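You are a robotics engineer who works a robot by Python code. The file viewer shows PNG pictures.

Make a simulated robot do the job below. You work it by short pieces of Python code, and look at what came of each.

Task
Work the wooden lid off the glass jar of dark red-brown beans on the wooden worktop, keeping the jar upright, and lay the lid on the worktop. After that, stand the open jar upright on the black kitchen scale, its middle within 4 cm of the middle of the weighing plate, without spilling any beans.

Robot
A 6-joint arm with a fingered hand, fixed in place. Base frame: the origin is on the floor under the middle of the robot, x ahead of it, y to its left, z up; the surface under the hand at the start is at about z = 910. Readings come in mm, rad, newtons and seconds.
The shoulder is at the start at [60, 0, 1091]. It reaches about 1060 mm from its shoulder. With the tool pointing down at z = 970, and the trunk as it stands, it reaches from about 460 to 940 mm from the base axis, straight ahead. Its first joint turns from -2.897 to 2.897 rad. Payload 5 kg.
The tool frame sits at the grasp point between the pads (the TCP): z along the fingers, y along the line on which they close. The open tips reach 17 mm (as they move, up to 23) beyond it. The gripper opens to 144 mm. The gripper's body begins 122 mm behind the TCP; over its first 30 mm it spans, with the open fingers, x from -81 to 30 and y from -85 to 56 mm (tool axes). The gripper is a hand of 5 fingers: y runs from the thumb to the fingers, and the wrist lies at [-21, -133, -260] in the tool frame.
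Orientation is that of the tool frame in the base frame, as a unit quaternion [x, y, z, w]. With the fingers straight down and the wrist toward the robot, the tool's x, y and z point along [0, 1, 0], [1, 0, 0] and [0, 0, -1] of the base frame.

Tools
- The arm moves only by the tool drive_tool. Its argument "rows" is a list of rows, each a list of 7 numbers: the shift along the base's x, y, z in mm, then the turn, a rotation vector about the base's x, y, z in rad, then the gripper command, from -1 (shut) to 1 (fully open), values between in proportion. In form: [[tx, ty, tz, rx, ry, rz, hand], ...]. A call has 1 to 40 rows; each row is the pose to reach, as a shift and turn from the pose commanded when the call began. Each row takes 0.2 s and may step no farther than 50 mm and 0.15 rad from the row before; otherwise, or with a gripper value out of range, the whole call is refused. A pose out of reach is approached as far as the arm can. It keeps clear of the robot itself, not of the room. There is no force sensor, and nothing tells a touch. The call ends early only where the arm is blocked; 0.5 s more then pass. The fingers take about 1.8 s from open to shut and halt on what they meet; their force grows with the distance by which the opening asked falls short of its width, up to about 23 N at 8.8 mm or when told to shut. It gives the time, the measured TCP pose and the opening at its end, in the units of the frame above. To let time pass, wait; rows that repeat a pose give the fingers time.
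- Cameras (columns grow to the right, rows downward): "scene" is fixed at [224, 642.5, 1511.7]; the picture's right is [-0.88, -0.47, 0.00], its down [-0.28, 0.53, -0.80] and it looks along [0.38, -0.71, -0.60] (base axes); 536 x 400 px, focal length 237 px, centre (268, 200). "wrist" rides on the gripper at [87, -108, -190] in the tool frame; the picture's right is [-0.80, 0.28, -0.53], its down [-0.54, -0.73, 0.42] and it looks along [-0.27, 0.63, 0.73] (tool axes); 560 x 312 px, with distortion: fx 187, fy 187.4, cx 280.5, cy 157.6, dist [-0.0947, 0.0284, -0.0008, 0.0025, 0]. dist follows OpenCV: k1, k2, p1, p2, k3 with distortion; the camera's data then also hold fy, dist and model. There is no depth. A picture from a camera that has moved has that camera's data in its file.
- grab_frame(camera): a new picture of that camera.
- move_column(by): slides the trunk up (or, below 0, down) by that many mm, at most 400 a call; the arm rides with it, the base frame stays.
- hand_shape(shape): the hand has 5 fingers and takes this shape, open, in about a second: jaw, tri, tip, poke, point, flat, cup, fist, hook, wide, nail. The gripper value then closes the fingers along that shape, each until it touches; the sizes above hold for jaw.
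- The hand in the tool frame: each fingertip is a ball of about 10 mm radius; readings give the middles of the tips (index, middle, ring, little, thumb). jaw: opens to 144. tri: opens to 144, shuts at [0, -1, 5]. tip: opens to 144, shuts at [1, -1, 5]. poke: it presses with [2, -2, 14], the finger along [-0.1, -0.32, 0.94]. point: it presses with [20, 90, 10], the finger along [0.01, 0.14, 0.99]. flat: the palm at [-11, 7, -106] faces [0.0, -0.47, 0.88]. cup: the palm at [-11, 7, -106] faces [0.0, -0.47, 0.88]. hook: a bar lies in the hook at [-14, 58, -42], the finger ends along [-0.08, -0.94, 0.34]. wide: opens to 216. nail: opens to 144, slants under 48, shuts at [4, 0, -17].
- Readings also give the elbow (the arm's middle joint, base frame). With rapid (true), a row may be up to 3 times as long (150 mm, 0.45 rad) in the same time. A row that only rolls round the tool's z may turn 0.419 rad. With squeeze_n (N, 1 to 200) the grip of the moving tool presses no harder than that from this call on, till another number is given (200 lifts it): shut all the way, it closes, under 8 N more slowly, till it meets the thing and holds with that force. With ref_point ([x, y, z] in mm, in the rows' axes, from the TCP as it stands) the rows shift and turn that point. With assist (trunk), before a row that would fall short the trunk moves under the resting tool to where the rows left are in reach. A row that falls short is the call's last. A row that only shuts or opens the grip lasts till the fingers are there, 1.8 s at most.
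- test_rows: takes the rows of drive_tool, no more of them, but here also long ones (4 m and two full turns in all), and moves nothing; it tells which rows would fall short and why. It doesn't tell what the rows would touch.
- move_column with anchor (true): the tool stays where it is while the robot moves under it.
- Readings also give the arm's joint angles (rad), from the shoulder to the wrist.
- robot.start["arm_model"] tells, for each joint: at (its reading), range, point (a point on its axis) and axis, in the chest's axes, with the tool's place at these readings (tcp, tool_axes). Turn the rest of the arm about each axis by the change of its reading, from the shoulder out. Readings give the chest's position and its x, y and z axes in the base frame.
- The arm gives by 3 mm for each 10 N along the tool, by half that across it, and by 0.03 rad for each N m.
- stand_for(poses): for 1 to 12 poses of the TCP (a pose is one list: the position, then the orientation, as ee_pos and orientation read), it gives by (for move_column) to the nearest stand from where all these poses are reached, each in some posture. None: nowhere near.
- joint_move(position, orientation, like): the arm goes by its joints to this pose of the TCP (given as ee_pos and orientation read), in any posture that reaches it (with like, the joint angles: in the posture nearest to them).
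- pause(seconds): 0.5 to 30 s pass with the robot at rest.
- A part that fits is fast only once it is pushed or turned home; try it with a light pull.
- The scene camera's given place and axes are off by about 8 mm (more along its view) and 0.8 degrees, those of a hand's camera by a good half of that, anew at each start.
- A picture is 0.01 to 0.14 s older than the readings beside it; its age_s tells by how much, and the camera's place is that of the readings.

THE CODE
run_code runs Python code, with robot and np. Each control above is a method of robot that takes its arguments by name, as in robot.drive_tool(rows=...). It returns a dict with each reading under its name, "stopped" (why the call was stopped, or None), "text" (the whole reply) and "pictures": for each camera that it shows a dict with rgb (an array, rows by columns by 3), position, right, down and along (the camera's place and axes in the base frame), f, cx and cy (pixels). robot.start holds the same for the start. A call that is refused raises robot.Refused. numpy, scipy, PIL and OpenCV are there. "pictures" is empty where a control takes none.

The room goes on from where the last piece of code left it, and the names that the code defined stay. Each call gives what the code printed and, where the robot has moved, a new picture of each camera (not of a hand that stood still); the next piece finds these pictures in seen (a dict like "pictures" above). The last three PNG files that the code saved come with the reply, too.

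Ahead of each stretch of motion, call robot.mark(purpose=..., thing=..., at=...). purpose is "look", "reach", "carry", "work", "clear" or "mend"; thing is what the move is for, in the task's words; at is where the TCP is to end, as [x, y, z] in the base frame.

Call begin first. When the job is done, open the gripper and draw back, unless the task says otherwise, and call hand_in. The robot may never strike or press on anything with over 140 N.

Request:
begin()

```text
The code runs in /workdir/runs/start0.
clock: 0.0
ee_pos: [24.5, -455.1, 1178.0]
orientation: [0.707, 0.708, 0.0, 0.0]
opening: 143.8
shape: jaw
fingertips: [[8.9, 81.6, 5.0], [-15.6, 82.3, 6.1], [-39.7, 83.5, 0.4], [-60.9, 80.4, -25.5], [0.1, -82.6, 3.0]]
joint angles: [1.911, 0.152, 0.0, 1.503, -0.112, 2.107, -2.616]
elbow: [28.7, -87.8, 1434.8]
trunk travel left (down, up): [-500.0, 90.0]
chest position: [-1.0, -1.1, 1091.1]
chest axes: [[1.0, 0.0, 0.0007], [0.0, 1.0, 0.0008], [-0.0007, -0.0008, 1.0]]
at 0 s; pictures: scene, wrist
```

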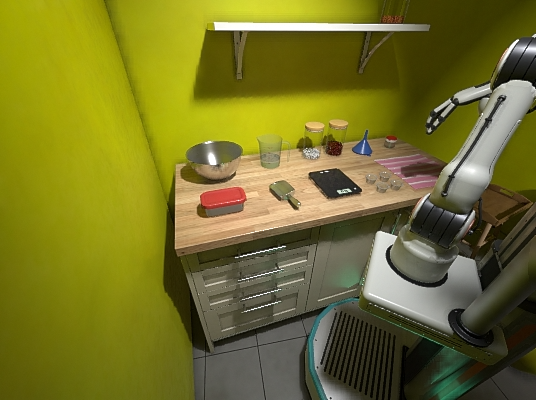

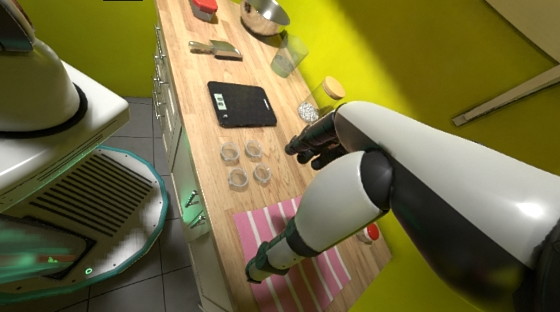

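```python
from PIL import Image
import cv2
s=robot.start
print({k:v for k,v in s.items() if k not in('pictures','text')})
for c,p in s['pictures'].items():
    print(c,{k:v for k,v in p.items() if k!='rgb'})
sc=s['pictures']['scene']['rgb']; wr=s['pictures']['wrist']['rgb']
Image.fromarray(sc[100:260,160:460]).resize((1500,800),Image.LANCZOS).save('a.png')
Image.fromarray(wr).resize((1680,936),Image.LANCZOS).save('b.png')
Image.fromarray(sc[110:205,290:410]).resize((1440,1140),Image.BICUBIC).save('c.png')
```

```text
{'stopped': None, 'clock': 0.0, 'ee_pos': [24.5, -455.1, 1178.0], 'orientation': [0.707, 0.708, 0.0, 0.0], 'opening': 143.8, 'shape': 'jaw', 'fingertips': [[8.9, 81.6, 5.0], [-15.6, 82.3, 6.1], [-39.7, 83.5, 0.4], [-60.9, 80.4, -25.5], [0.1, -82.6, 3.0]], 'joint angles': [1.911, 0.152, 0.0, 1.503, -0.112, 2.107, -2.616], 'elbow': [28.7, -87.8, 1434.8], 'trunk travel left (down, up)': [-500.0, 90.0], 'chest position': [-1.0, -1.1, 1091.1], 'chest axes': [[1.0, 0.0, 0.0007], [0.0, 1.0, 0.0008], [-0.0007, -0.0008, 1.0]], 'arm_model': {'at': [1.91148, 0.15254, 0.0, 1.5029, -0.111, 2.10609, -2.61607], 'range': [[-2.86234, 2.86234], [-1.46608, 2.05949], [0.0, 0.0], [0.03491, 2.56563], [-2.86234, 2.86234], [-2.86234, 2.86234], [-3.00197, 3.00197]], 'point': [[60.7, 0.8, -171.4], [60.8, 0.9, 0.2], [55.5, -14.2, 105.1], [30.1, -85.9, 344.0], [-14.7, -212.3, 372.0], [-107.6, -474.3, 348.7], [-65.5, -474.4, 292.8]], 'axis': [[-0.0007, -0.0008, -1.0], [0.9425, -0.3341, -0.0004], [0.0, 0.0, 0.0], [0.9425, -0.3341, -0.0004], [-0.333, -0.9392, -0.0836], [0.6472, -0.7498, -0.1377], [0.6013, -0.0013, -0.799]], 'slides': [False, False, False, False, False, False, False], 'tcp': [25.6, -453.4, 88.4], 'tool_axes': [[0.0008, 1.0, -0.001], [1.0, -0.0008, -0.0007], [-0.0007, -0.001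, -1.0]]}}
scene {'position': array([ 224. ,  642.5, 1511.7]), 'right': array([-0.8834, -0.4687,  0.    ]), 'down': array([-0.2799,  0.5275, -0.8022]), 'along': array([ 0.376 , -0.7086, -0.5971]), 'f': 237.1, 'cx': 268.0, 'cy': 200.0, 'age_s': 0.042}
wrist {'position': array([ -85.1, -367.2, 1369.4]), 'right': array([ 0.2838, -0.7974,  0.5325]), 'down': array([-0.726 , -0.5416, -0.4239]), 'along': array([ 0.6264, -0.2663, -0.7326]), 'f': 187.0, 'cx': 280.5, 'cy': 157.6, 'fy': 187.4, 'dist': array([-0.0947,  0.0284, -0.0008,  0.0025,  0.    ]), 'model': 'radial', 'age_s': 0.042}
at 0 s; pictures: a.png, b.png, c.png
```

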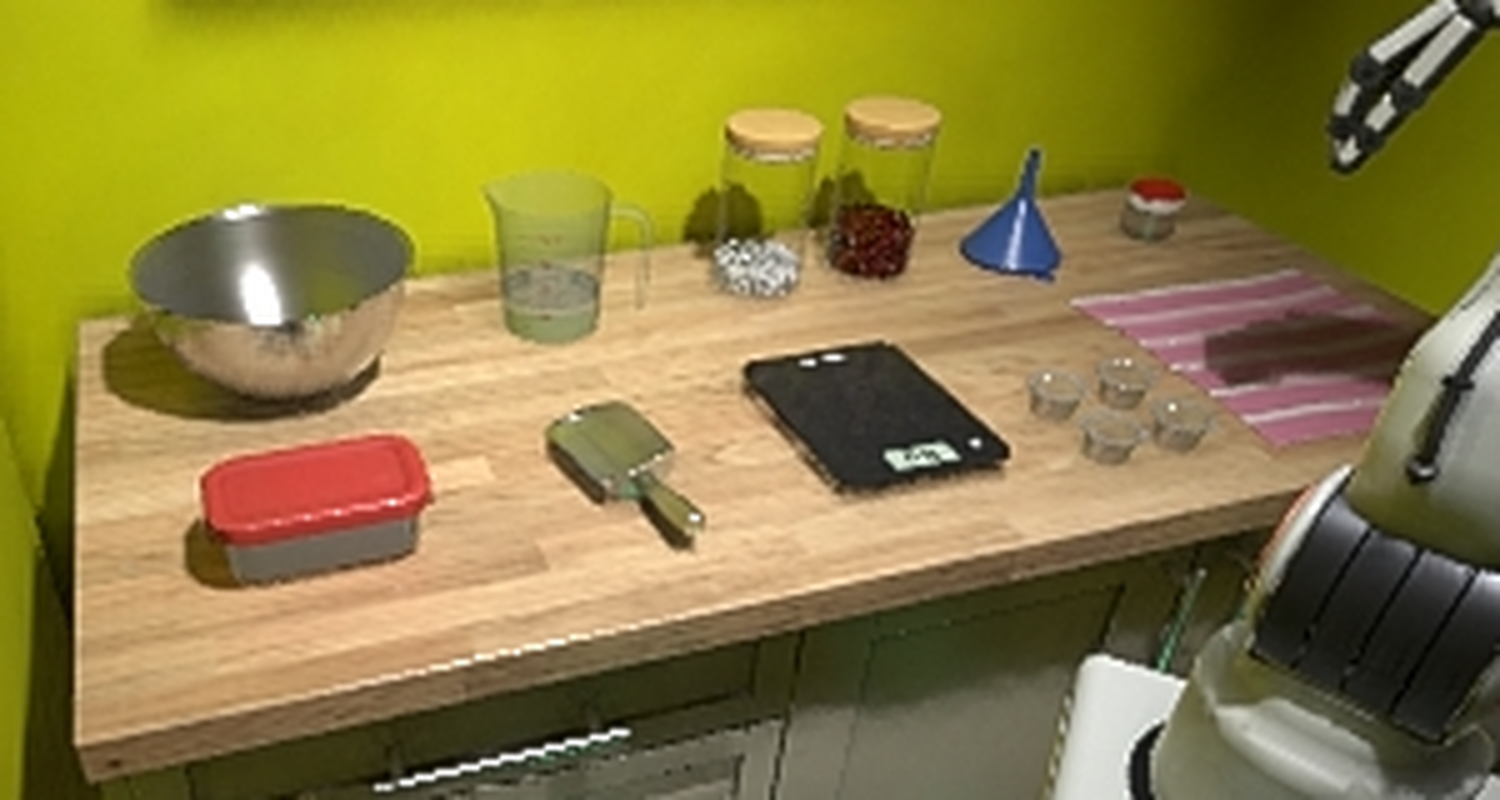

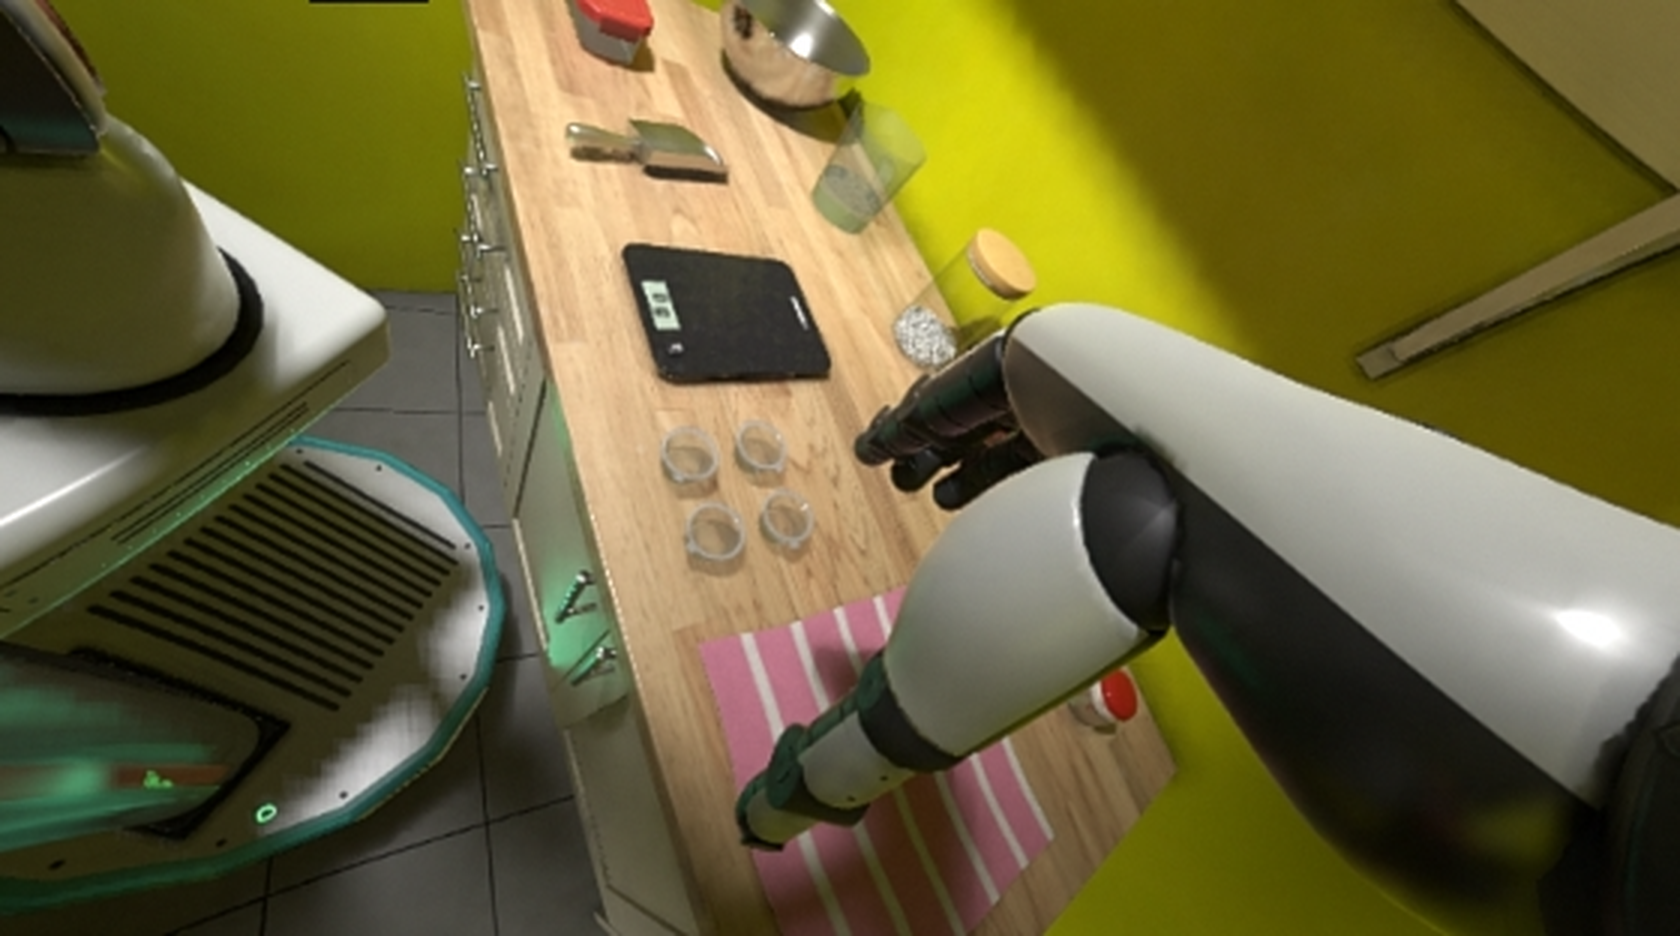

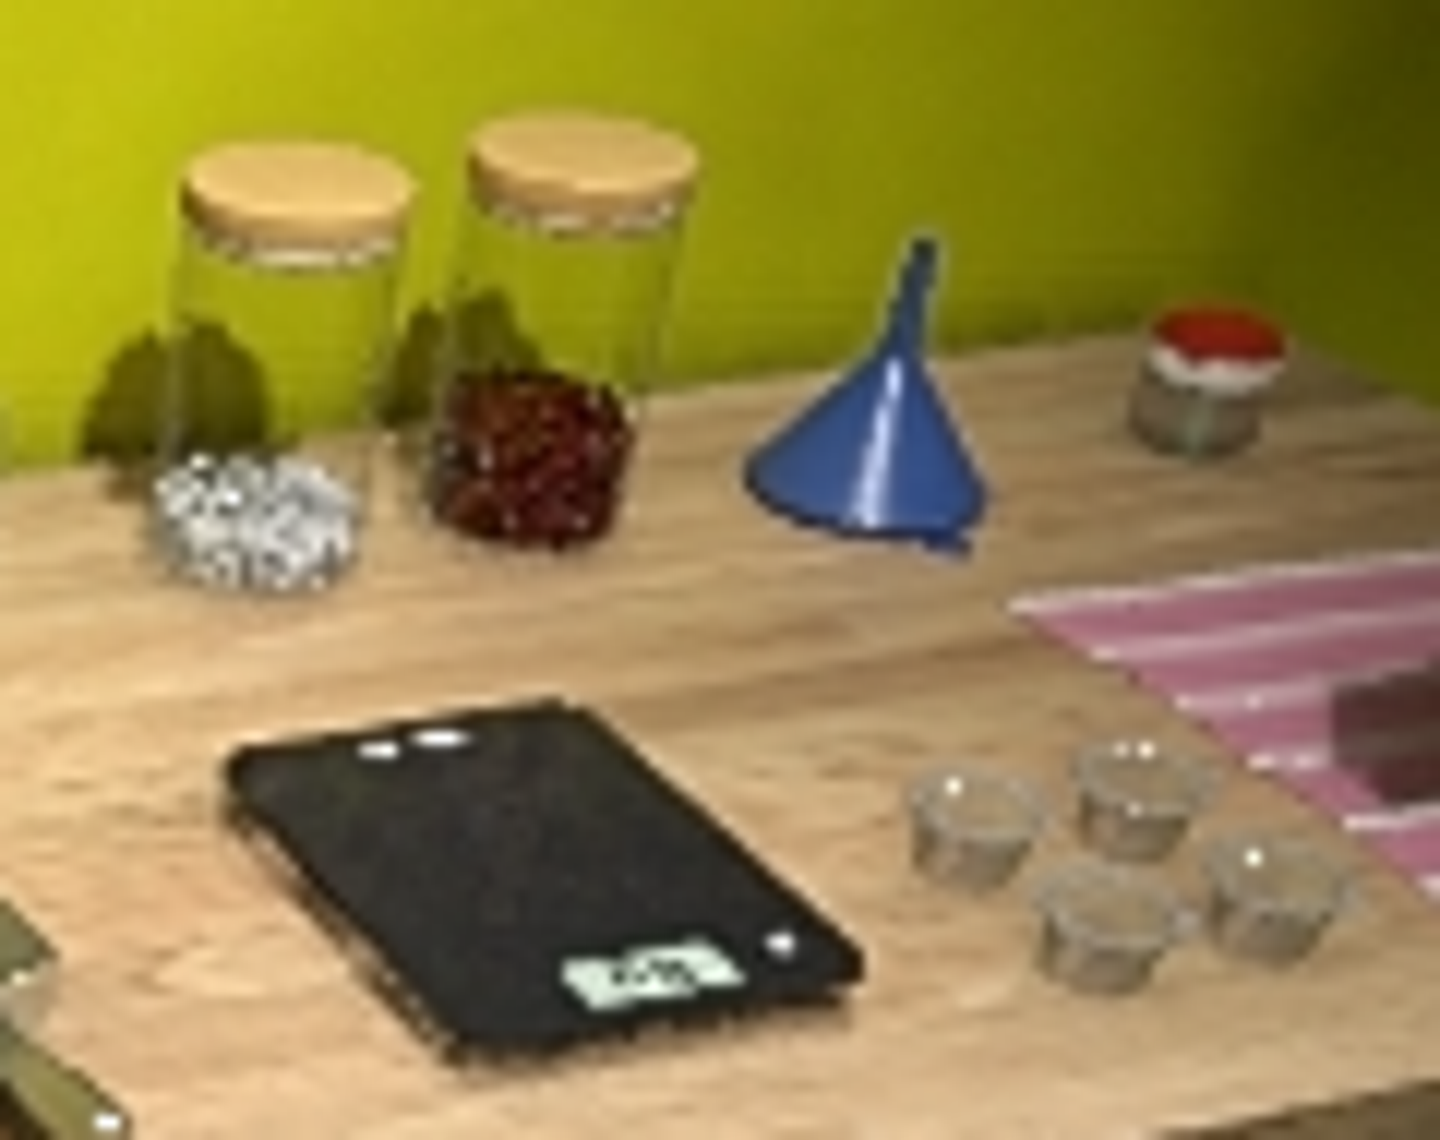

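```python
from scipy.spatial.transform import Rotation as R
def ray(p,u,v):
    if 'dist' in p:
        K=np.array([[p['f'],0,p['cx']],[0,p['fy'],p['cy']],[0,0,1]])
        xy=cv2.undistortPointsIter(np.array([[[u,v]]],float),K,np.array(p['dist']),None,None,(3,100,1e-9))[0,0]
    else: xy=((u-p['cx'])/p['f'],(v-p['cy'])/p['f'])
    d=np.array(p['right'])*xy[0]+np.array(p['down'])*xy[1]+np.array(p['along'])
    return np.array(p['position'],float),d/np.linalg.norm(d)
def onz(p,u,v,z):
    o,d=ray(p,u,v); return o+d*(z-o[2])/d[2]
def proj(p,X):
    X=np.atleast_2d(X)-p['position']
    c=np.stack([X@p['right'],X@p['down'],X@p['along']],1)
    if 'dist' in p:
        K=np.array([[p['f'],0,p['cx']],[0,p['fy'],p['cy']],[0,0,1]])
        return cv2.projectPoints(c,np.zeros(3),np.zeros(3),K,np.array(p['dist']))[0][:,0]
    return np.stack([p['cx']+p['f']*c[:,0]/c[:,2],p['cy']+p['f']*c[:,1]/c[:,2]],1)
def tri(obs):
    A=np.zeros((3,3));b=np.zeros(3);rs=[]
    for p,u,v in obs:
        o,d=ray(p,u,v);M=np.eye(3)-np.outer(d,d);A+=M;b+=M@o;rs.append((o,M))
    X=np.linalg.solve(A,b)
    return X.round(1),[round(float(np.linalg.norm(M@(X-o))),1) for o,M in rs]
S0=s['pictures']['scene'];W0=s['pictures']['wrist']
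def cS(x,y): return (290+x/12-0.5,110+y/12-0.5)
def aS(x,y): return (160+x/5-0.5,100+y/5-0.5)
def bW(x,y): return (x/3-0.5,y/3-0.5)
pairs={'white lid':(cS(298,185),bW(1003,262)),'white beans':(cS(255,510),bW(925,335)),
'scale far-left':(cS(222,762),bW(785,260)),'scale far-right':(cS(570,700),bW(833,376)),'scale near-right':(cS(868,968),bW(660,381)),'scale near-left':(cS(450,1052),bW(622,244)),
'disp':(cS(652,975),bW(661,305)),'btn':(cS(781,941),bW(676,348)),'red lid':(cS(1218,335),bW(1119,694)),'cloth':(cS(1008,603),bW(905,587)),'cloth2':(aS(1275,447),bW(699,643)),
'cup1':(cS(975,805),bW(760,447)),'cup2':(cS(1140,775),bW(787,518)),'cup3':(cS(1108,900),bW(690,455)),'cup4':(cS(1278,872),bW(714,531))}
for k,(a,b) in pairs.items(): print(k,tri([(S0,*a),(W0,*b)]))
for k,uv in {'beanbottom front':cS(530,550),'white bottom front':cS(255,597),'back edge1':cS(10,472),'back2':cS(700,390),'back3':cS(1150,335),'front l':aS(78,745),'front r':aS(1300,490),'funnel':cS(865,490)}.items(): print(k,onz(S0,*uv,910))
```

```text
white lid (array([ 588.6, -564.3, 1084.9]), [1.2, 1.2])
white beans (array([ 591.5, -564.9,  930.2]), [1.8, 1.8])
scale far-left (array([ 528.4, -346.7,  926.4]), [5.1, 5.1])
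scale far-right (array([ 415.9, -472. ,  919.8]), [2.0, 2.0])
scale near-right (array([ 264.6, -319.3,  920.4]), [1.0, 1.0])
scale near-left (array([ 387.6, -199.3,  919.7]), [3.2, 3.2])
disp (array([ 336.4, -273. ,  927.1]), [5.5, 5.5])
btn (array([ 298.5, -312. ,  929.8]), [4.6, 4.6])
red lid (array([ 215.1, -932. ,  961.1]), [6.2, 6.2])
cloth (array([ 251.5, -666. ,  899.3]), [17.2, 17.2])
cloth2 (array([  60.3, -467.1,  908.5]), [6.9, 6.9])
cup1 (array([ 249.6, -432.3,  936.9]), [3.4, 3.4])
cup2 (array([ 195.8, -485.9,  937.8]), [3.9, 3.9])
cup3 (array([ 195.6, -379.8,  939.3]), [4.0, 4.0])
cup4 (array([ 142.4, -430.5,  939.7]), [4.8, 4.8])
beanbottom front [ 472.33658049 -622.73722278  910.        ]
white bottom front [ 570.98650454 -515.45362587  910.        ]
back edge1 [ 725.23585512 -587.3204731   910.        ]
back2 [ 444.68201679 -851.68367298  910.        ]
back3 [  243.85124226 -1043.48050602   910.        ]
front l [749.56430452 312.83331871 910.        ]
front r [  34.36890639 -393.63447458  910.        ]
funnel [ 344.54004261 -765.61391714  910.        ]
at 0 s; pictures: none, as the robot has not moved
```

```python
from PIL import ImageDraw
def crop(p,box,k,curves=(),name='a.png',pts=()):
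    x0,y0,x1,y1=box
    im=Image.fromarray(p['rgb'][y0:y1,x0:x1]).resize(((x1-x0)*k,(y1-y0)*k),Image.BICUBIC)
    d=ImageDraw.Draw(im)
    for c in curves:
        uv=(proj(p,np.array(c,float))+0.5-[x0,y0])*k
        d.line([tuple(q) for q in uv],fill=(0,255,255),width=1)
    for c in pts:
        uv=((proj(p,np.array(c,float))+0.5-[x0,y0])*k)[0]
        d.ellipse([uv[0]-3,uv[1]-3,uv[0]+3,uv[1]+3],outline=(255,0,255))
    im.save(name)
def circ(c,r,z,n=60):
    t=np.linspace(0,2*np.pi,n); return np.stack([c[0]+r*np.cos(t),c[1]+r*np.sin(t),np.full(n,z)],1)
for z in (1080,1085,1090): print(z,onz(S0,*cS(583,153),z),onz(S0,*cS(298,185),z))
bj=onz(S0,*cS(583,153),1085); wj=np.array([588.6,-564.3])
cur=[circ(c,r,z) for c in (bj,wj) for r,z in ((52,1085),(52,1070),(50,910))]
crop(S0,(295,112,360,168),20,cur,'a.png')
crop(W0,(285,65,360,130),16,cur,'b.png')
Image.fromarray(sc[0:110,190:450]).resize((1560,660),Image.LANCZOS).save('c.png')
```

```text
1080 [ 491.0836705  -675.85342281 1080.        ] [ 591.44963192 -574.63697981 1080.        ]
1085 [ 487.99027612 -660.58409894 1085.        ] [ 587.19378722 -560.53995665 1085.        ]
1090 [ 484.89688175 -645.31477507 1090.        ] [ 582.93794251 -546.44293349 1090.        ]
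at 0 s; pictures: a.png, b.png, c.png
```

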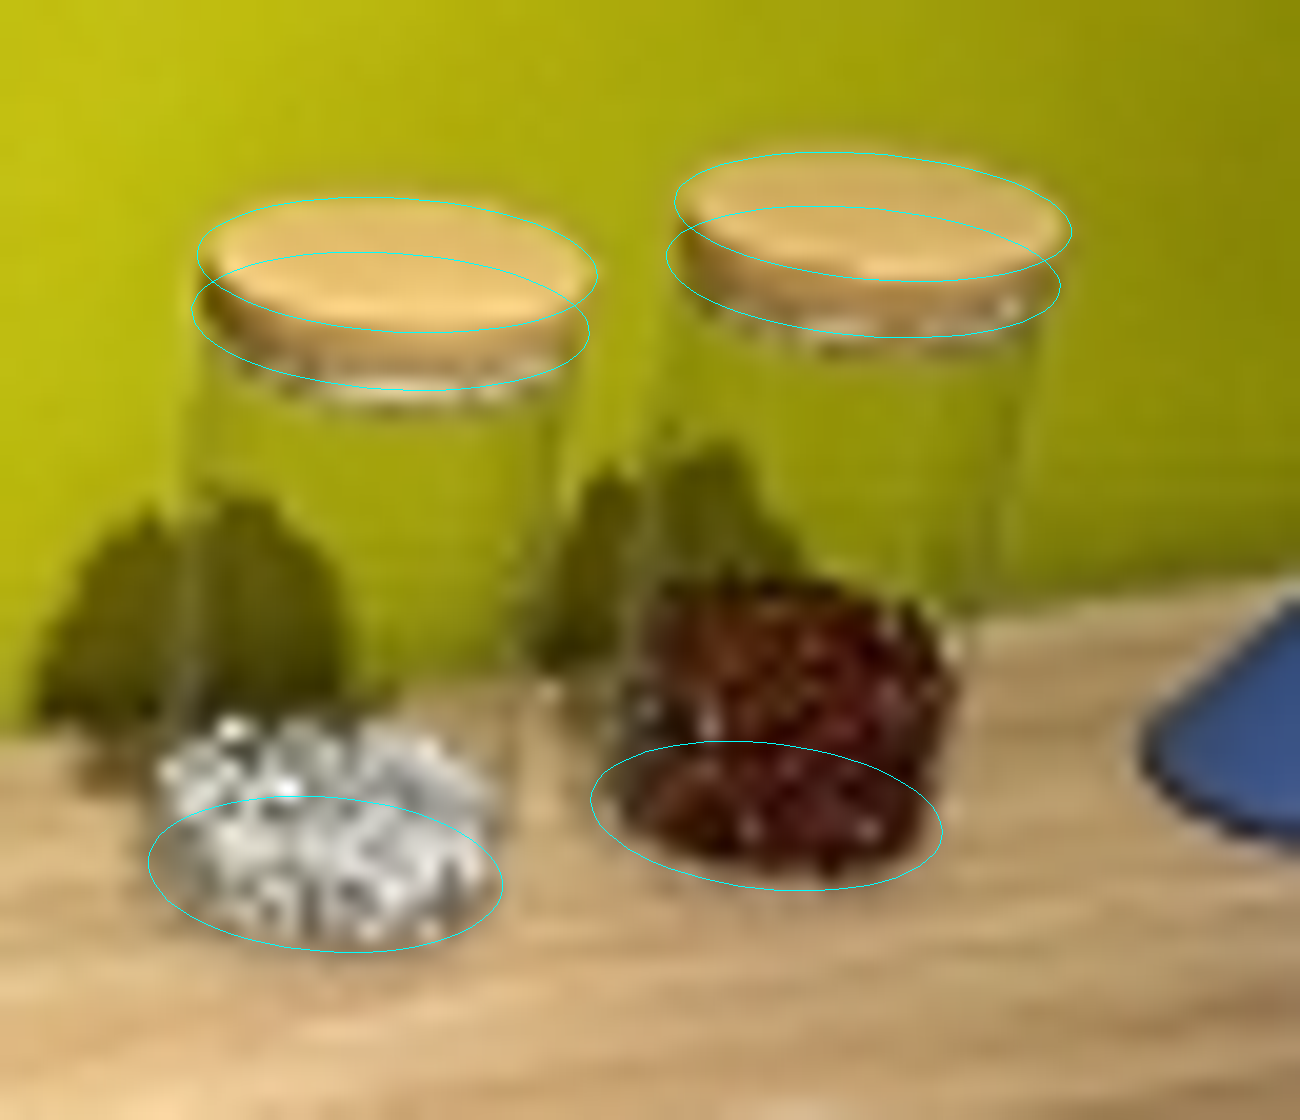

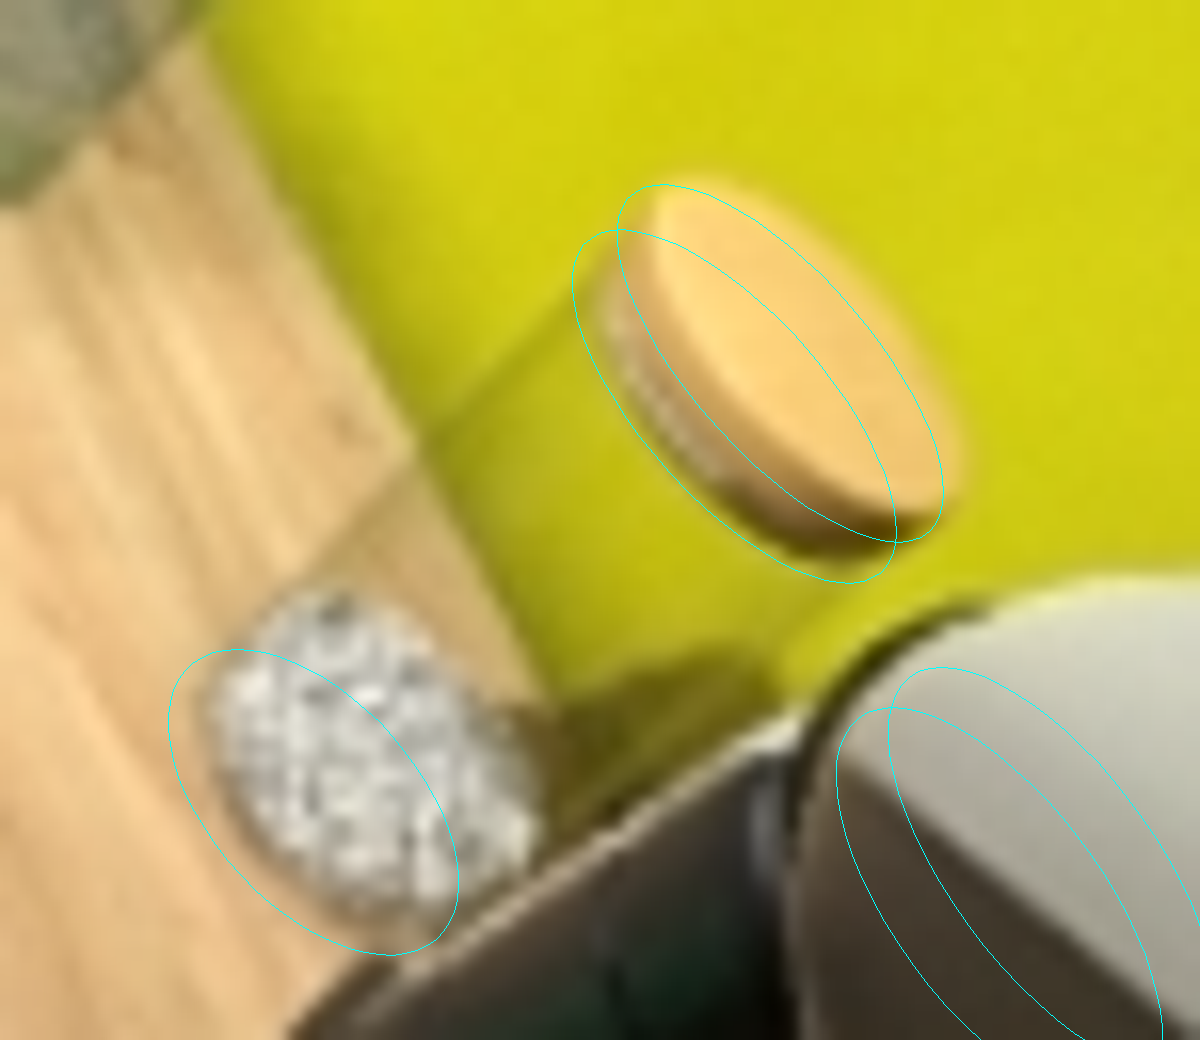

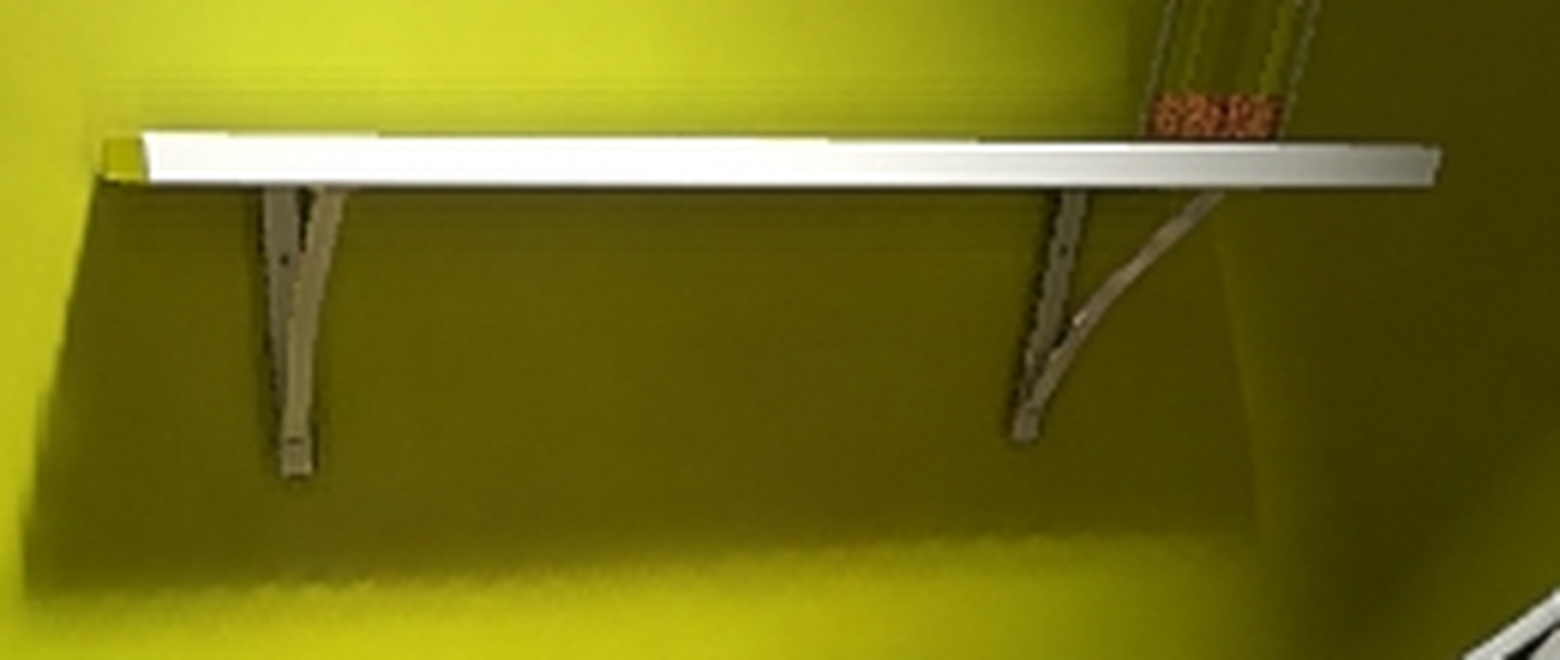

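```python
def sS(x,y): return (190+x/6-0.5,y/6-0.5)
print('bracket bottom',tri([(S0,*sS(1025,440)),(W0,*bW(1362,368))]))
A=np.array([0.728,0.686,0]);N=np.array([-0.686,0.728,0]);O=np.array([725,-587,0.])
def onplane(p,u,v,n):
    o,d=ray(p,u,v); t=(n-(o-O)@N)/(d@N); X=o+d*t; return X
J=np.array([488,-660,0.])
def an(X): return np.round([(X-J)@A,(X-O)@N,X[2]])
for k,uv in {'br bottom':sS(1025,440),'br top':sS(1075,190),'bl bottom':sS(297,475),'shelf back l':sS(100,178)}.items(): print(k,an(onplane(S0,*uv,0)))
for n in (180,200,220,250,280): print(n,an(onplane(S0,*sS(147,182),n)),an(onplane(S0,*sS(1220,192),n)))
def Rdown(yaw):
    y=np.array([np.cos(yaw),np.sin(yaw),0]);z=np.array([0,0,-1.]);return R.from_matrix(np.stack([np.cross(y,z),y,z],1))
print(Rdown(0).as_quat())
for yaw in (-47,-70,-85):
    q=Rdown(np.radians(yaw)).as_quat()
    print(yaw,robot.stand_for(poses=[[488,-660,1150,*q],[488,-660,1060,*q],[325,-565,935,*q],[400,-340,1075,*q]]))
print(robot.test_rows(rows=[[380,-110,20,0,0,np.radians(-75),1],[464,-205,-30,0,0,np.radians(-75),1],[464,-205,-110,0,0,np.radians(-75),1],[300,-110,-245,0,0,np.radians(-75),1]]))
```

```text
bracket bottom (array([ 455.6, -851. , 1302.5]), [3.0, 3.0])
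br bottom [-149.    0. 1301.]
br top [-148.    0. 1482.]
bl bottom [ 504.    0. 1302.]
shelf back l [ 628.   -0. 1493.]
180 [ 611.  180. 1494.] [-143.  180. 1484.]
200 [ 613.  200. 1494.] [-127.  200. 1485.]
220 [ 615.  220. 1494.] [-111.  220. 1485.]
250 [ 617.  250. 1495.] [ -87.  250. 1486.]
280 [ 620.  280. 1495.] [ -63.  280. 1487.]
[0.70710678 0.70710678 0.         0.        ]
-47 {'stopped': None, 'text': 'by: None', 'by': None, 'pictures': {}}
-70 {'stopped': None, 'text': 'by: 0.0', 'by': 0.0, 'pictures': {}}
-85 {'stopped': None, 'text': 'by: None', 'by': None, 'pictures': {}}
{'stopped': None, 'text': 'every row is in reach\nfingertips at the last pose, as now bent (base frame): [[354.0, -640.0, 929.0], [330.0, -648.0, 928.0], [309.0, -655.0, 934.0], [286.0, -657.0, 960.0], [303.0, -484.0, 931.0]]', 'every row is in reach': '', 'fingertips at the last pose, as now bent (base frame)': [[354.0, -640.0, 929.0], [330.0, -648.0, 928.0], [309.0, -655.0, 934.0], [286.0, -657.0, 960.0], [303.0, -484.0, 931.0]], 'pictures': {}}
at 0 s; pictures: scene, wrist
```

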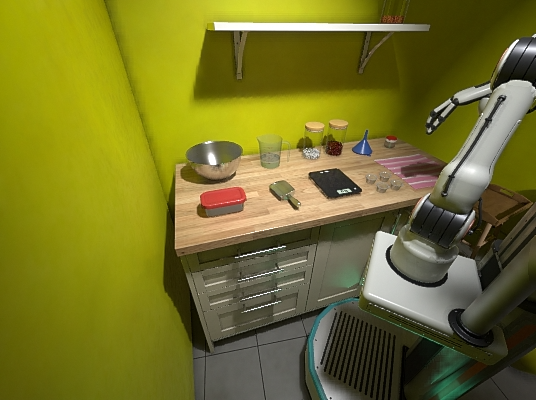

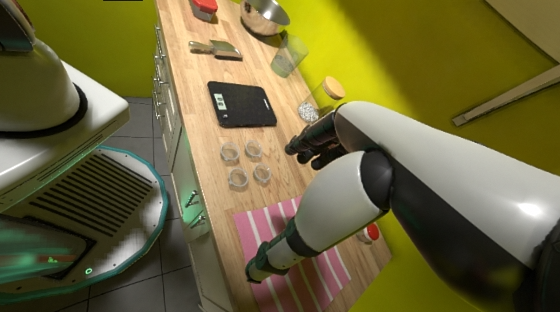

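```python
from scipy.optimize import least_squares
am=s['arm_model'];q0=np.array(am['at']);P=np.array(am['point']);AX=np.array(am['axis']);rng=np.array(am['range'])
chest=np.array(s['chest position'])
idx=[0,1,3,4,5,6]
def fk(q,full=False):
    Rm=np.eye(3);t=np.zeros(3);pts=[]
    for i in idx:
        pts.append(Rm@P[i]+t+chest)
        Ri=R.from_rotvec(AX[i]/np.linalg.norm(AX[i])*(q[i]-q0[i])).as_matrix()
        t=t+Rm@(P[i]-Ri@P[i]);Rm=Rm@Ri
    p=Rm@np.array(am['tcp'])+t+chest;Rt=Rm@np.array(am['tool_axes']).T
    return (p,Rt,np.array(pts)) if full else (p,Rt)
def ik(p,Rt,qs):
    def f(x):
        q=np.zeros(7);q[idx]=x;pp,RR=fk(q)
        return np.r_[(pp-p)/300,R.from_matrix(RR@Rt.as_matrix().T).as_rotvec()]
    r=least_squares(f,np.clip(np.array(qs)[idx],rng[idx,0]+1e-6,rng[idx,1]-1e-6),bounds=(rng[idx,0],rng[idx,1]))
    q=np.zeros(7);q[idx]=r.x;return q,np.linalg.norm(r.fun)
from scipy.spatial.transform import Slerp
def follow(wps,q,n=8,verbose=True):
    p0,R0=fk(q);R0=R.from_matrix(R0)
    for p1,R1 in wps:
        p1=np.array(p1,float);sl=Slerp([0,1],R.concatenate([R0,R1]));emax=0
        for t in np.linspace(0,1,n+1)[1:]:
            q,e=ik(p0+(p1-p0)*t,sl(t),q);emax=max(e,emax)
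        pts=fk(q,True)[2]
        if verbose: print(p1,q.round(2),round(emax,4),'elbow',an(pts[2]),'w',an(pts[4]),an(pts[5]))
        p0,R0=p1,R1
    return q
for yaw in (-30,-47,-60,-70,-75,-85,-100):
    print(yaw);Ry=Rdown(np.radians(yaw))
    follow([([400,-565,1190],Ry),([488,-660,1135],Ry),([488,-660,1085],Ry),([325,-565,935],Ry),([488,-660,1060],Ry),([400,-340,1075],Ry)],q0)
```

```text
-30
[ 400. -565. 1190.] [ 1.18  0.32  0.    1.26  0.09  1.25 -1.12] 0.0 elbow [  88.  745. 1415.] w [ -58.  361. 1450.] [ -46.  320. 1394.]
[ 488. -660. 1135.] [ 1.11  0.79  0.    0.68 -0.    1.35 -1.03] 0.0 elbow [  60.  617. 1313.] w [ -59.  231. 1395.] [ -47.  191. 1339.]
[ 488. -660. 1085.] [ 1.11  0.75  0.    0.86  0.08  1.19 -1.04] 0.0 elbow [  62.  625. 1323.] w [ -59.  231. 1345.] [ -47.  191. 1289.]
[ 325. -565.  935.] [ 1.31  0.41  0.    1.77  0.62  0.73 -1.56] 0.0 elbow [  57.  727. 1400.] w [-112.  412. 1195.] [-100.  372. 1139.]
[ 488. -660. 1060.] [ 1.11  0.75  0.    0.92  0.12  1.12 -1.05] 0.0 elbow [  62.  625. 1323.] w [ -59.  231. 1320.] [ -47.  191. 1264.]
[ 400. -340. 1075.] [ 0.94 -0.21  0.    2.15  0.22  0.75 -0.87] 0.0 elbow [ 146.  919. 1445.] w [  97.  524. 1335.] [ 109.  484. 1279.]
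-47
[ 400. -565. 1190.] [ 1.12  0.25  0.    1.36 -0.07  1.08 -0.67] 0.0 elbow [ 104.  765. 1425.] w [ -20.  372. 1450.] [ -20.  330. 1394.]
[ 488. -660. 1135.] [ 1.06  0.68  0.    0.86 -0.14  1.15 -0.61] 0.0 elbow [  79.  639. 1343.] w [ -21.  243. 1395.] [ -21.  201. 1339.]
[ 488. -660. 1085.] [ 1.06  0.66  0.    1.01 -0.07  0.99 -0.59] 0.0 elbow [  80.  643. 1346.] w [ -21.  243. 1345.] [ -21.  201. 1289.]
[ 325. -565.  935.] [ 1.25  0.34  0.    1.87  0.57  0.47 -1.12] 0.0 elbow [  75.  742. 1411.] w [ -74.  424. 1195.] [ -74.  382. 1139.]
[ 488. -660. 1060.] [ 1.06  0.67  0.    1.06 -0.04  0.92 -0.58] 0.0 elbow [  80.  642. 1346.] w [ -21.  243. 1320.] [ -21.  201. 1264.]
[ 400. -340. 1075.] [ 0.83 -0.25  0.    2.18 -0.15  0.65 -0.19] 0.0 elbow [ 142.  934. 1444.] w [ 135.  536. 1335.] [ 135.  494. 1279.]
-60
[ 400. -565. 1190.] [ 1.07  0.22  0.    1.4  -0.26  1.03 -0.3 ] 0.0 elbow [ 113.  773. 1428.] w [  11.  374. 1450.] [1.000e+00 3.330e+02 1.394e+03]
[ 488. -660. 1135.] [ 1.02  0.64  0.    0.92 -0.32  1.1  -0.26] 0.0 elbow [  92.  646. 1352.] w [  10.  244. 1395.] [   0.  203. 1339.]
[ 488. -660. 1085.] [ 1.02  0.63  0.    1.06 -0.27  0.94 -0.21] 0.0 elbow [  93.  648. 1354.] w [  10.  244. 1345.] [   0.  203. 1289.]
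[ 325. -565.  935.] [ 1.2   0.31  0.    1.92  0.25  0.33 -0.52] 0.0 elbow [  87.  748. 1416.] w [ -44.  425. 1195.] [ -53.  384. 1139.]
[ 488. -660. 1060.] [ 1.02  0.64  0.    1.11 -0.25  0.88 -0.19] 0.0 elbow [  93.  647. 1353.] w [  10.  244. 1320.] [   0.  203. 1264.]
[ 400. -340. 1075.] [ 0.75 -0.25  0.    2.19 -0.5   0.71  0.32] 0.0 elbow [ 138.  934. 1444.] w [ 165.  537. 1335.] [ 156.  496. 1279.]
-70
[ 400. -565. 1190.] [ 1.02  0.21  0.    1.4  -0.44  1.05 -0.02] 0.0 elbow [ 118.  773. 1429.] w [  34.  370. 1450.] [  18.  331. 1394.]
[ 488. -660. 1135.] [ 0.98  0.64  0.    0.92 -0.48  1.12 -0.01] 0.0 elbow [ 101.  645. 1352.] w [  33.  240. 1395.] [  17.  202. 1339.]
[ 488. -660. 1085.] [ 0.98  0.63  0.    1.06 -0.45  0.97  0.07] 0.0 elbow [ 101.  647. 1354.] w [  33.  240. 1345.] [  17.  202. 1289.]
[ 325. -565.  935.] [ 1.15  0.3   0.    1.93 -0.24  0.31  0.14] 0.0 elbow [  94.  749. 1418.] w [ -20.  421. 1195.] [ -37.  383. 1139.]
[ 488. -660. 1060.] [ 0.98  0.63  0.    1.11 -0.44  0.9   0.1 ] 0.0 elbow [ 101.  646. 1353.] w [  33.  240. 1320.] [  17.  202. 1264.]
[ 400. -340. 1075.] [ 0.68 -0.24  0.    2.17 -0.71  0.81  0.63] 0.0 elbow [ 135.  928. 1444.] w [ 189.  534. 1335.] [ 172.  495. 1279.]
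-75
[ 400. -565. 1190.] [ 1.    0.22  0.    1.4  -0.52  1.08  0.1 ] 0.0 elbow [ 120.  771. 1428.] w [  46.  366. 1450.] [  26.  329. 1394.]
[ 488. -660. 1135.] [ 0.96  0.64  0.    0.91 -0.56  1.15  0.11] 0.0 elbow [ 105.  642. 1351.] w [  44.  237. 1395.] [  25.  200. 1339.]
[ 488. -660. 1085.] [ 0.96  0.64  0.    1.05 -0.54  1.    0.19] 0.0 elbow [ 105.  645. 1353.] w [  44.  237. 1345.] [  25.  200. 1289.]
[ 325. -565.  935.] [ 1.13  0.3   0.    1.94 -0.47  0.33  0.44] 0.0 elbow [  98.  748. 1418.] w [  -9.  418. 1195.] [ -29.  381. 1139.]
[ 488. -660. 1060.] [ 0.96  0.64  0.    1.1  -0.53  0.94  0.23] 0.0 elbow [ 105.  643. 1352.] w [  44.  237. 1320.] [  25.  200. 1264.]
[ 400. -340. 1075.] [ 0.65 -0.22  0.    2.16 -0.8   0.88  0.76] 0.0 elbow [ 135.  922. 1445.] w [ 200.  530. 1335.] [ 180.  493. 1279.]
-85
[ 400. -565. 1190.] [ 0.96  0.23  0.    1.37 -0.69  1.16  0.33] 0.0 elbow [ 124.  764. 1426.] w [  67.  357. 1450.] [  41.  324. 1394.]
[ 488. -660. 1135.] [ 0.93  0.67  0.    0.86 -0.72  1.25  0.3 ] 0.0 elbow [ 112.  634. 1343.] w [  66.  227. 1395.] [  40.  194. 1339.]
[ 488. -660. 1085.] [ 0.93  0.66  0.    1.01 -0.7   1.1   0.41] 0.0 elbow [ 113.  637. 1346.] w [  66.  227. 1345.] [  40.  194. 1289.]
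[ 325. -565.  935.] [ 1.08  0.31  0.    1.92 -0.8   0.44  0.86] 0.0 elbow [ 103.  744. 1417.] w [  12.  408. 1195.] [ -14.  375. 1139.]
[ 488. -660. 1060.] [ 0.93  0.66  0.    1.06 -0.7   1.04  0.45] 0.0 elbow [ 113.  636. 1346.] w [  66.  227. 1320.] [  40.  194. 1264.]
[ 400. -340. 1075.] [ 0.6  -0.18  0.    2.12 -0.93  1.02  0.96] 0.0 elbow [ 136.  908. 1446.] w [ 221.  521. 1335.] [ 195.  488. 1279.]
-100
[ 400. -565. 1190.] [ 0.9   0.29  0.    1.3  -0.9   1.35  0.59] 0.0 elbow [ 130.  745. 1419.] w [  95.  336. 1450.] [  62.  311. 1394.]
[ 488. -660. 1135.] [ 0.88  0.77  0.    0.71 -0.93  1.48  0.49] 0.0 elbow [ 122.  610. 1319.] w [  94.  206. 1395.] [  60.  181. 1339.]
[ 488. -660. 1085.] [ 0.88  0.74  0.    0.88 -0.9   1.33  0.62] 0.0 elbow [ 123.  617. 1327.] w [  94.  206. 1345.] [  60.  181. 1289.]
[ 325. -565.  935.] [ 1.01  0.34  0.    1.88 -1.    0.67  1.19] 0.0 elbow [ 110.  731. 1412.] w [  41.  387. 1195.] [   7.  362. 1139.]
[ 488. -660. 1060.] [ 0.88  0.74  0.    0.95 -0.9   1.26  0.68] 0.0 elbow [ 123.  617. 1327.] w [  94.  206. 1320.] [  60.  181. 1264.]
[ 400. -340. 1075.] [ 0.54 -0.1   0.    2.04 -1.04  1.25  1.17] 0.0 elbow [ 142.  881. 1447.] w [ 250.  500. 1335.] [ 216.  474. 1279.]
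at 0 s; pictures: none, as the robot has not moved
```

```python
cmd={'p':np.array(s['ee_pos'],float),'R':R.from_quat(s['orientation']),'g':1.0}
log=[]
def show(r):
    print({k:r[k] for k in ('stopped','clock','ee_pos','orientation','opening','fingertips','joint angles') if k in r})
def rows_for(poses):
    return [[*map(float,(p-cmd['p'])),*map(float,(Rr*cmd['R'].inv()).as_rotvec()),float(g)] for p,Rr,g in poses]
def run(poses,**kw):
    r=robot.drive_tool(rows=rows_for(poses),**kw)
    cmd['p'],cmd['R'],cmd['g']=np.array(poses[-1][0],float),poses[-1][1],poses[-1][2]
    log.append(r);show(r);return r
def path(wps,R1=None,g1=None,n=10,p0=None,R0=None,g0=None,ease=True):
    # bezier through control points wps, eased
    p0=cmd['p'] if p0 is None else p0;R0=cmd['R'] if R0 is None else R0;g0=cmd['g'] if g0 is None else g0
    R1=R0 if R1 is None else R1;g1=g0 if g1 is None else g1
    C=np.array([p0]+[np.array(w,float) for w in wps]);sl=Slerp([0,1],R.concatenate([R0,R1]))
    def bez(t):
        c=C.copy()
        while len(c)>1:c=c[:-1]*(1-t)+c[1:]*t
        return c[0]
    T=np.linspace(0,1,200);B=np.array([bez(t) for t in T]);L=np.r_[0,np.cumsum(np.linalg.norm(np.diff(B,axis=0),axis=1))]
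    out=[]
    for i in range(1,n+1):
        u=i/n;u=(0.5-0.5*np.cos(np.pi*u))*0.7+0.3*u if ease else u
        t=np.interp(u*L[-1],L,T) if L[-1]>1e-6 else u
        out.append((bez(t),sl(min(u,1)),g0+(g1-g0)*u))
    return out
RG=Rdown(np.radians(-75))
robot.mark(purpose='reach',thing='wooden lid of the jar of dark red-brown beans',at=[488,-660,1090])
r=robot.hand_shape(shape='tri');show(r)
ps=path([[400,-575,1150]],RG,1.0,n=14)
print(robot.test_rows(rows=rows_for(ps))['text'])
r=run(ps)
```

```text
{'stopped': None, 'clock': 0.9, 'ee_pos': [23.8, -456.7, 1179.2], 'orientation': [0.707, 0.707, 0.001, 0.0], 'opening': 143.4, 'fingertips': [[12.2, 81.1, 5.4], [-13.7, 82.4, 5.6], [-35.4, -10.2, -76.0], [-52.2, -13.8, -80.1], [0.1, -82.6, 3.0]], 'joint angles': [1.911, 0.154, 0.0, 1.499, -0.112, 2.108, -2.616]}
every row is in reach
fingertips at the last pose, as now bent (base frame): [[433.0, -649.0, 1146.0], [409.0, -657.0, 1145.0], [363.0, -574.0, 1227.0], [346.0, -574.0, 1231.0], [379.0, -494.0, 1148.0]]
{'stopped': None, 'clock': 4.8, 'ee_pos': [399.5, -574.3, 1150.3], 'orientation': [0.992, 0.129, -0.002, 0.001], 'opening': 143.2, 'fingertips': [[12.2, 81.1, 5.4], [-11.3, 82.3, 6.4], [-36.0, -10.0, -79.7], [-51.3, -11.9, -87.1], [0.1, -82.6, 3.0]], 'joint angles': [1.005, 0.234, 0.0, 1.471, -0.511, 0.967, 0.164]}
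at 5 s; pictures: scene, wrist
```

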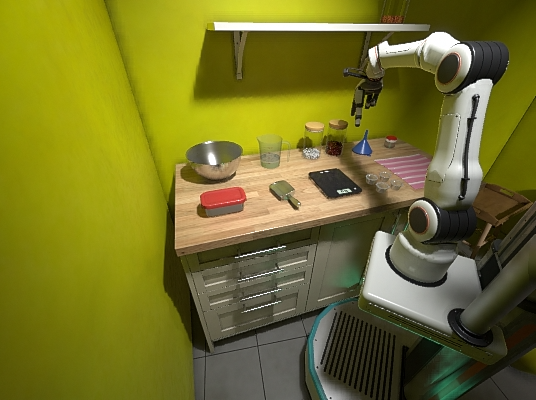

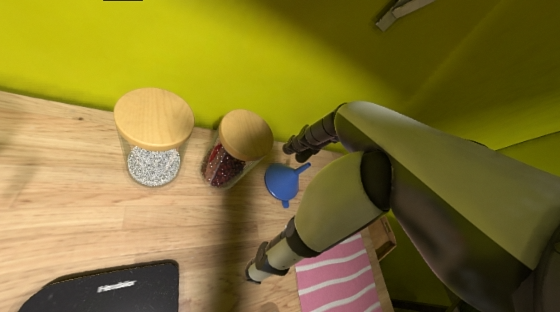

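```python
W1=seen['wrist'];S1=seen['scene']
print({k:v for k,v in W1.items() if k!='rgb'})
cur=[circ(c,r,z) for c in (bj,wj) for r,z in ((50,1085),(50,1074),(49,910))]
crop(W1,(100,75,320,215),7,cur,'a.png')
crop(W1,(190,95,290,200),12,[],'b.png')
crop(S1,(290,20,440,180),7,[],'c.png',pts=[np.array(r['ee_pos'])+R.from_quat(r['orientation']).apply(t) for t in r['fingertips']])
```

```text
{'position': array([ 457.3, -446.7, 1339.5]), 'right': array([-0.696 , -0.4762,  0.5374]), 'down': array([-0.7111,  0.5609, -0.4239]), 'along': array([-0.0996, -0.6771, -0.7291]), 'f': 187.0, 'cx': 280.5, 'cy': 157.6, 'fy': 187.4, 'dist': array([-0.0947,  0.0284, -0.0008,  0.0025,  0.    ]), 'model': 'radial', 'age_s': 0.024}
at 5 s; pictures: a.png, b.png, c.png
```

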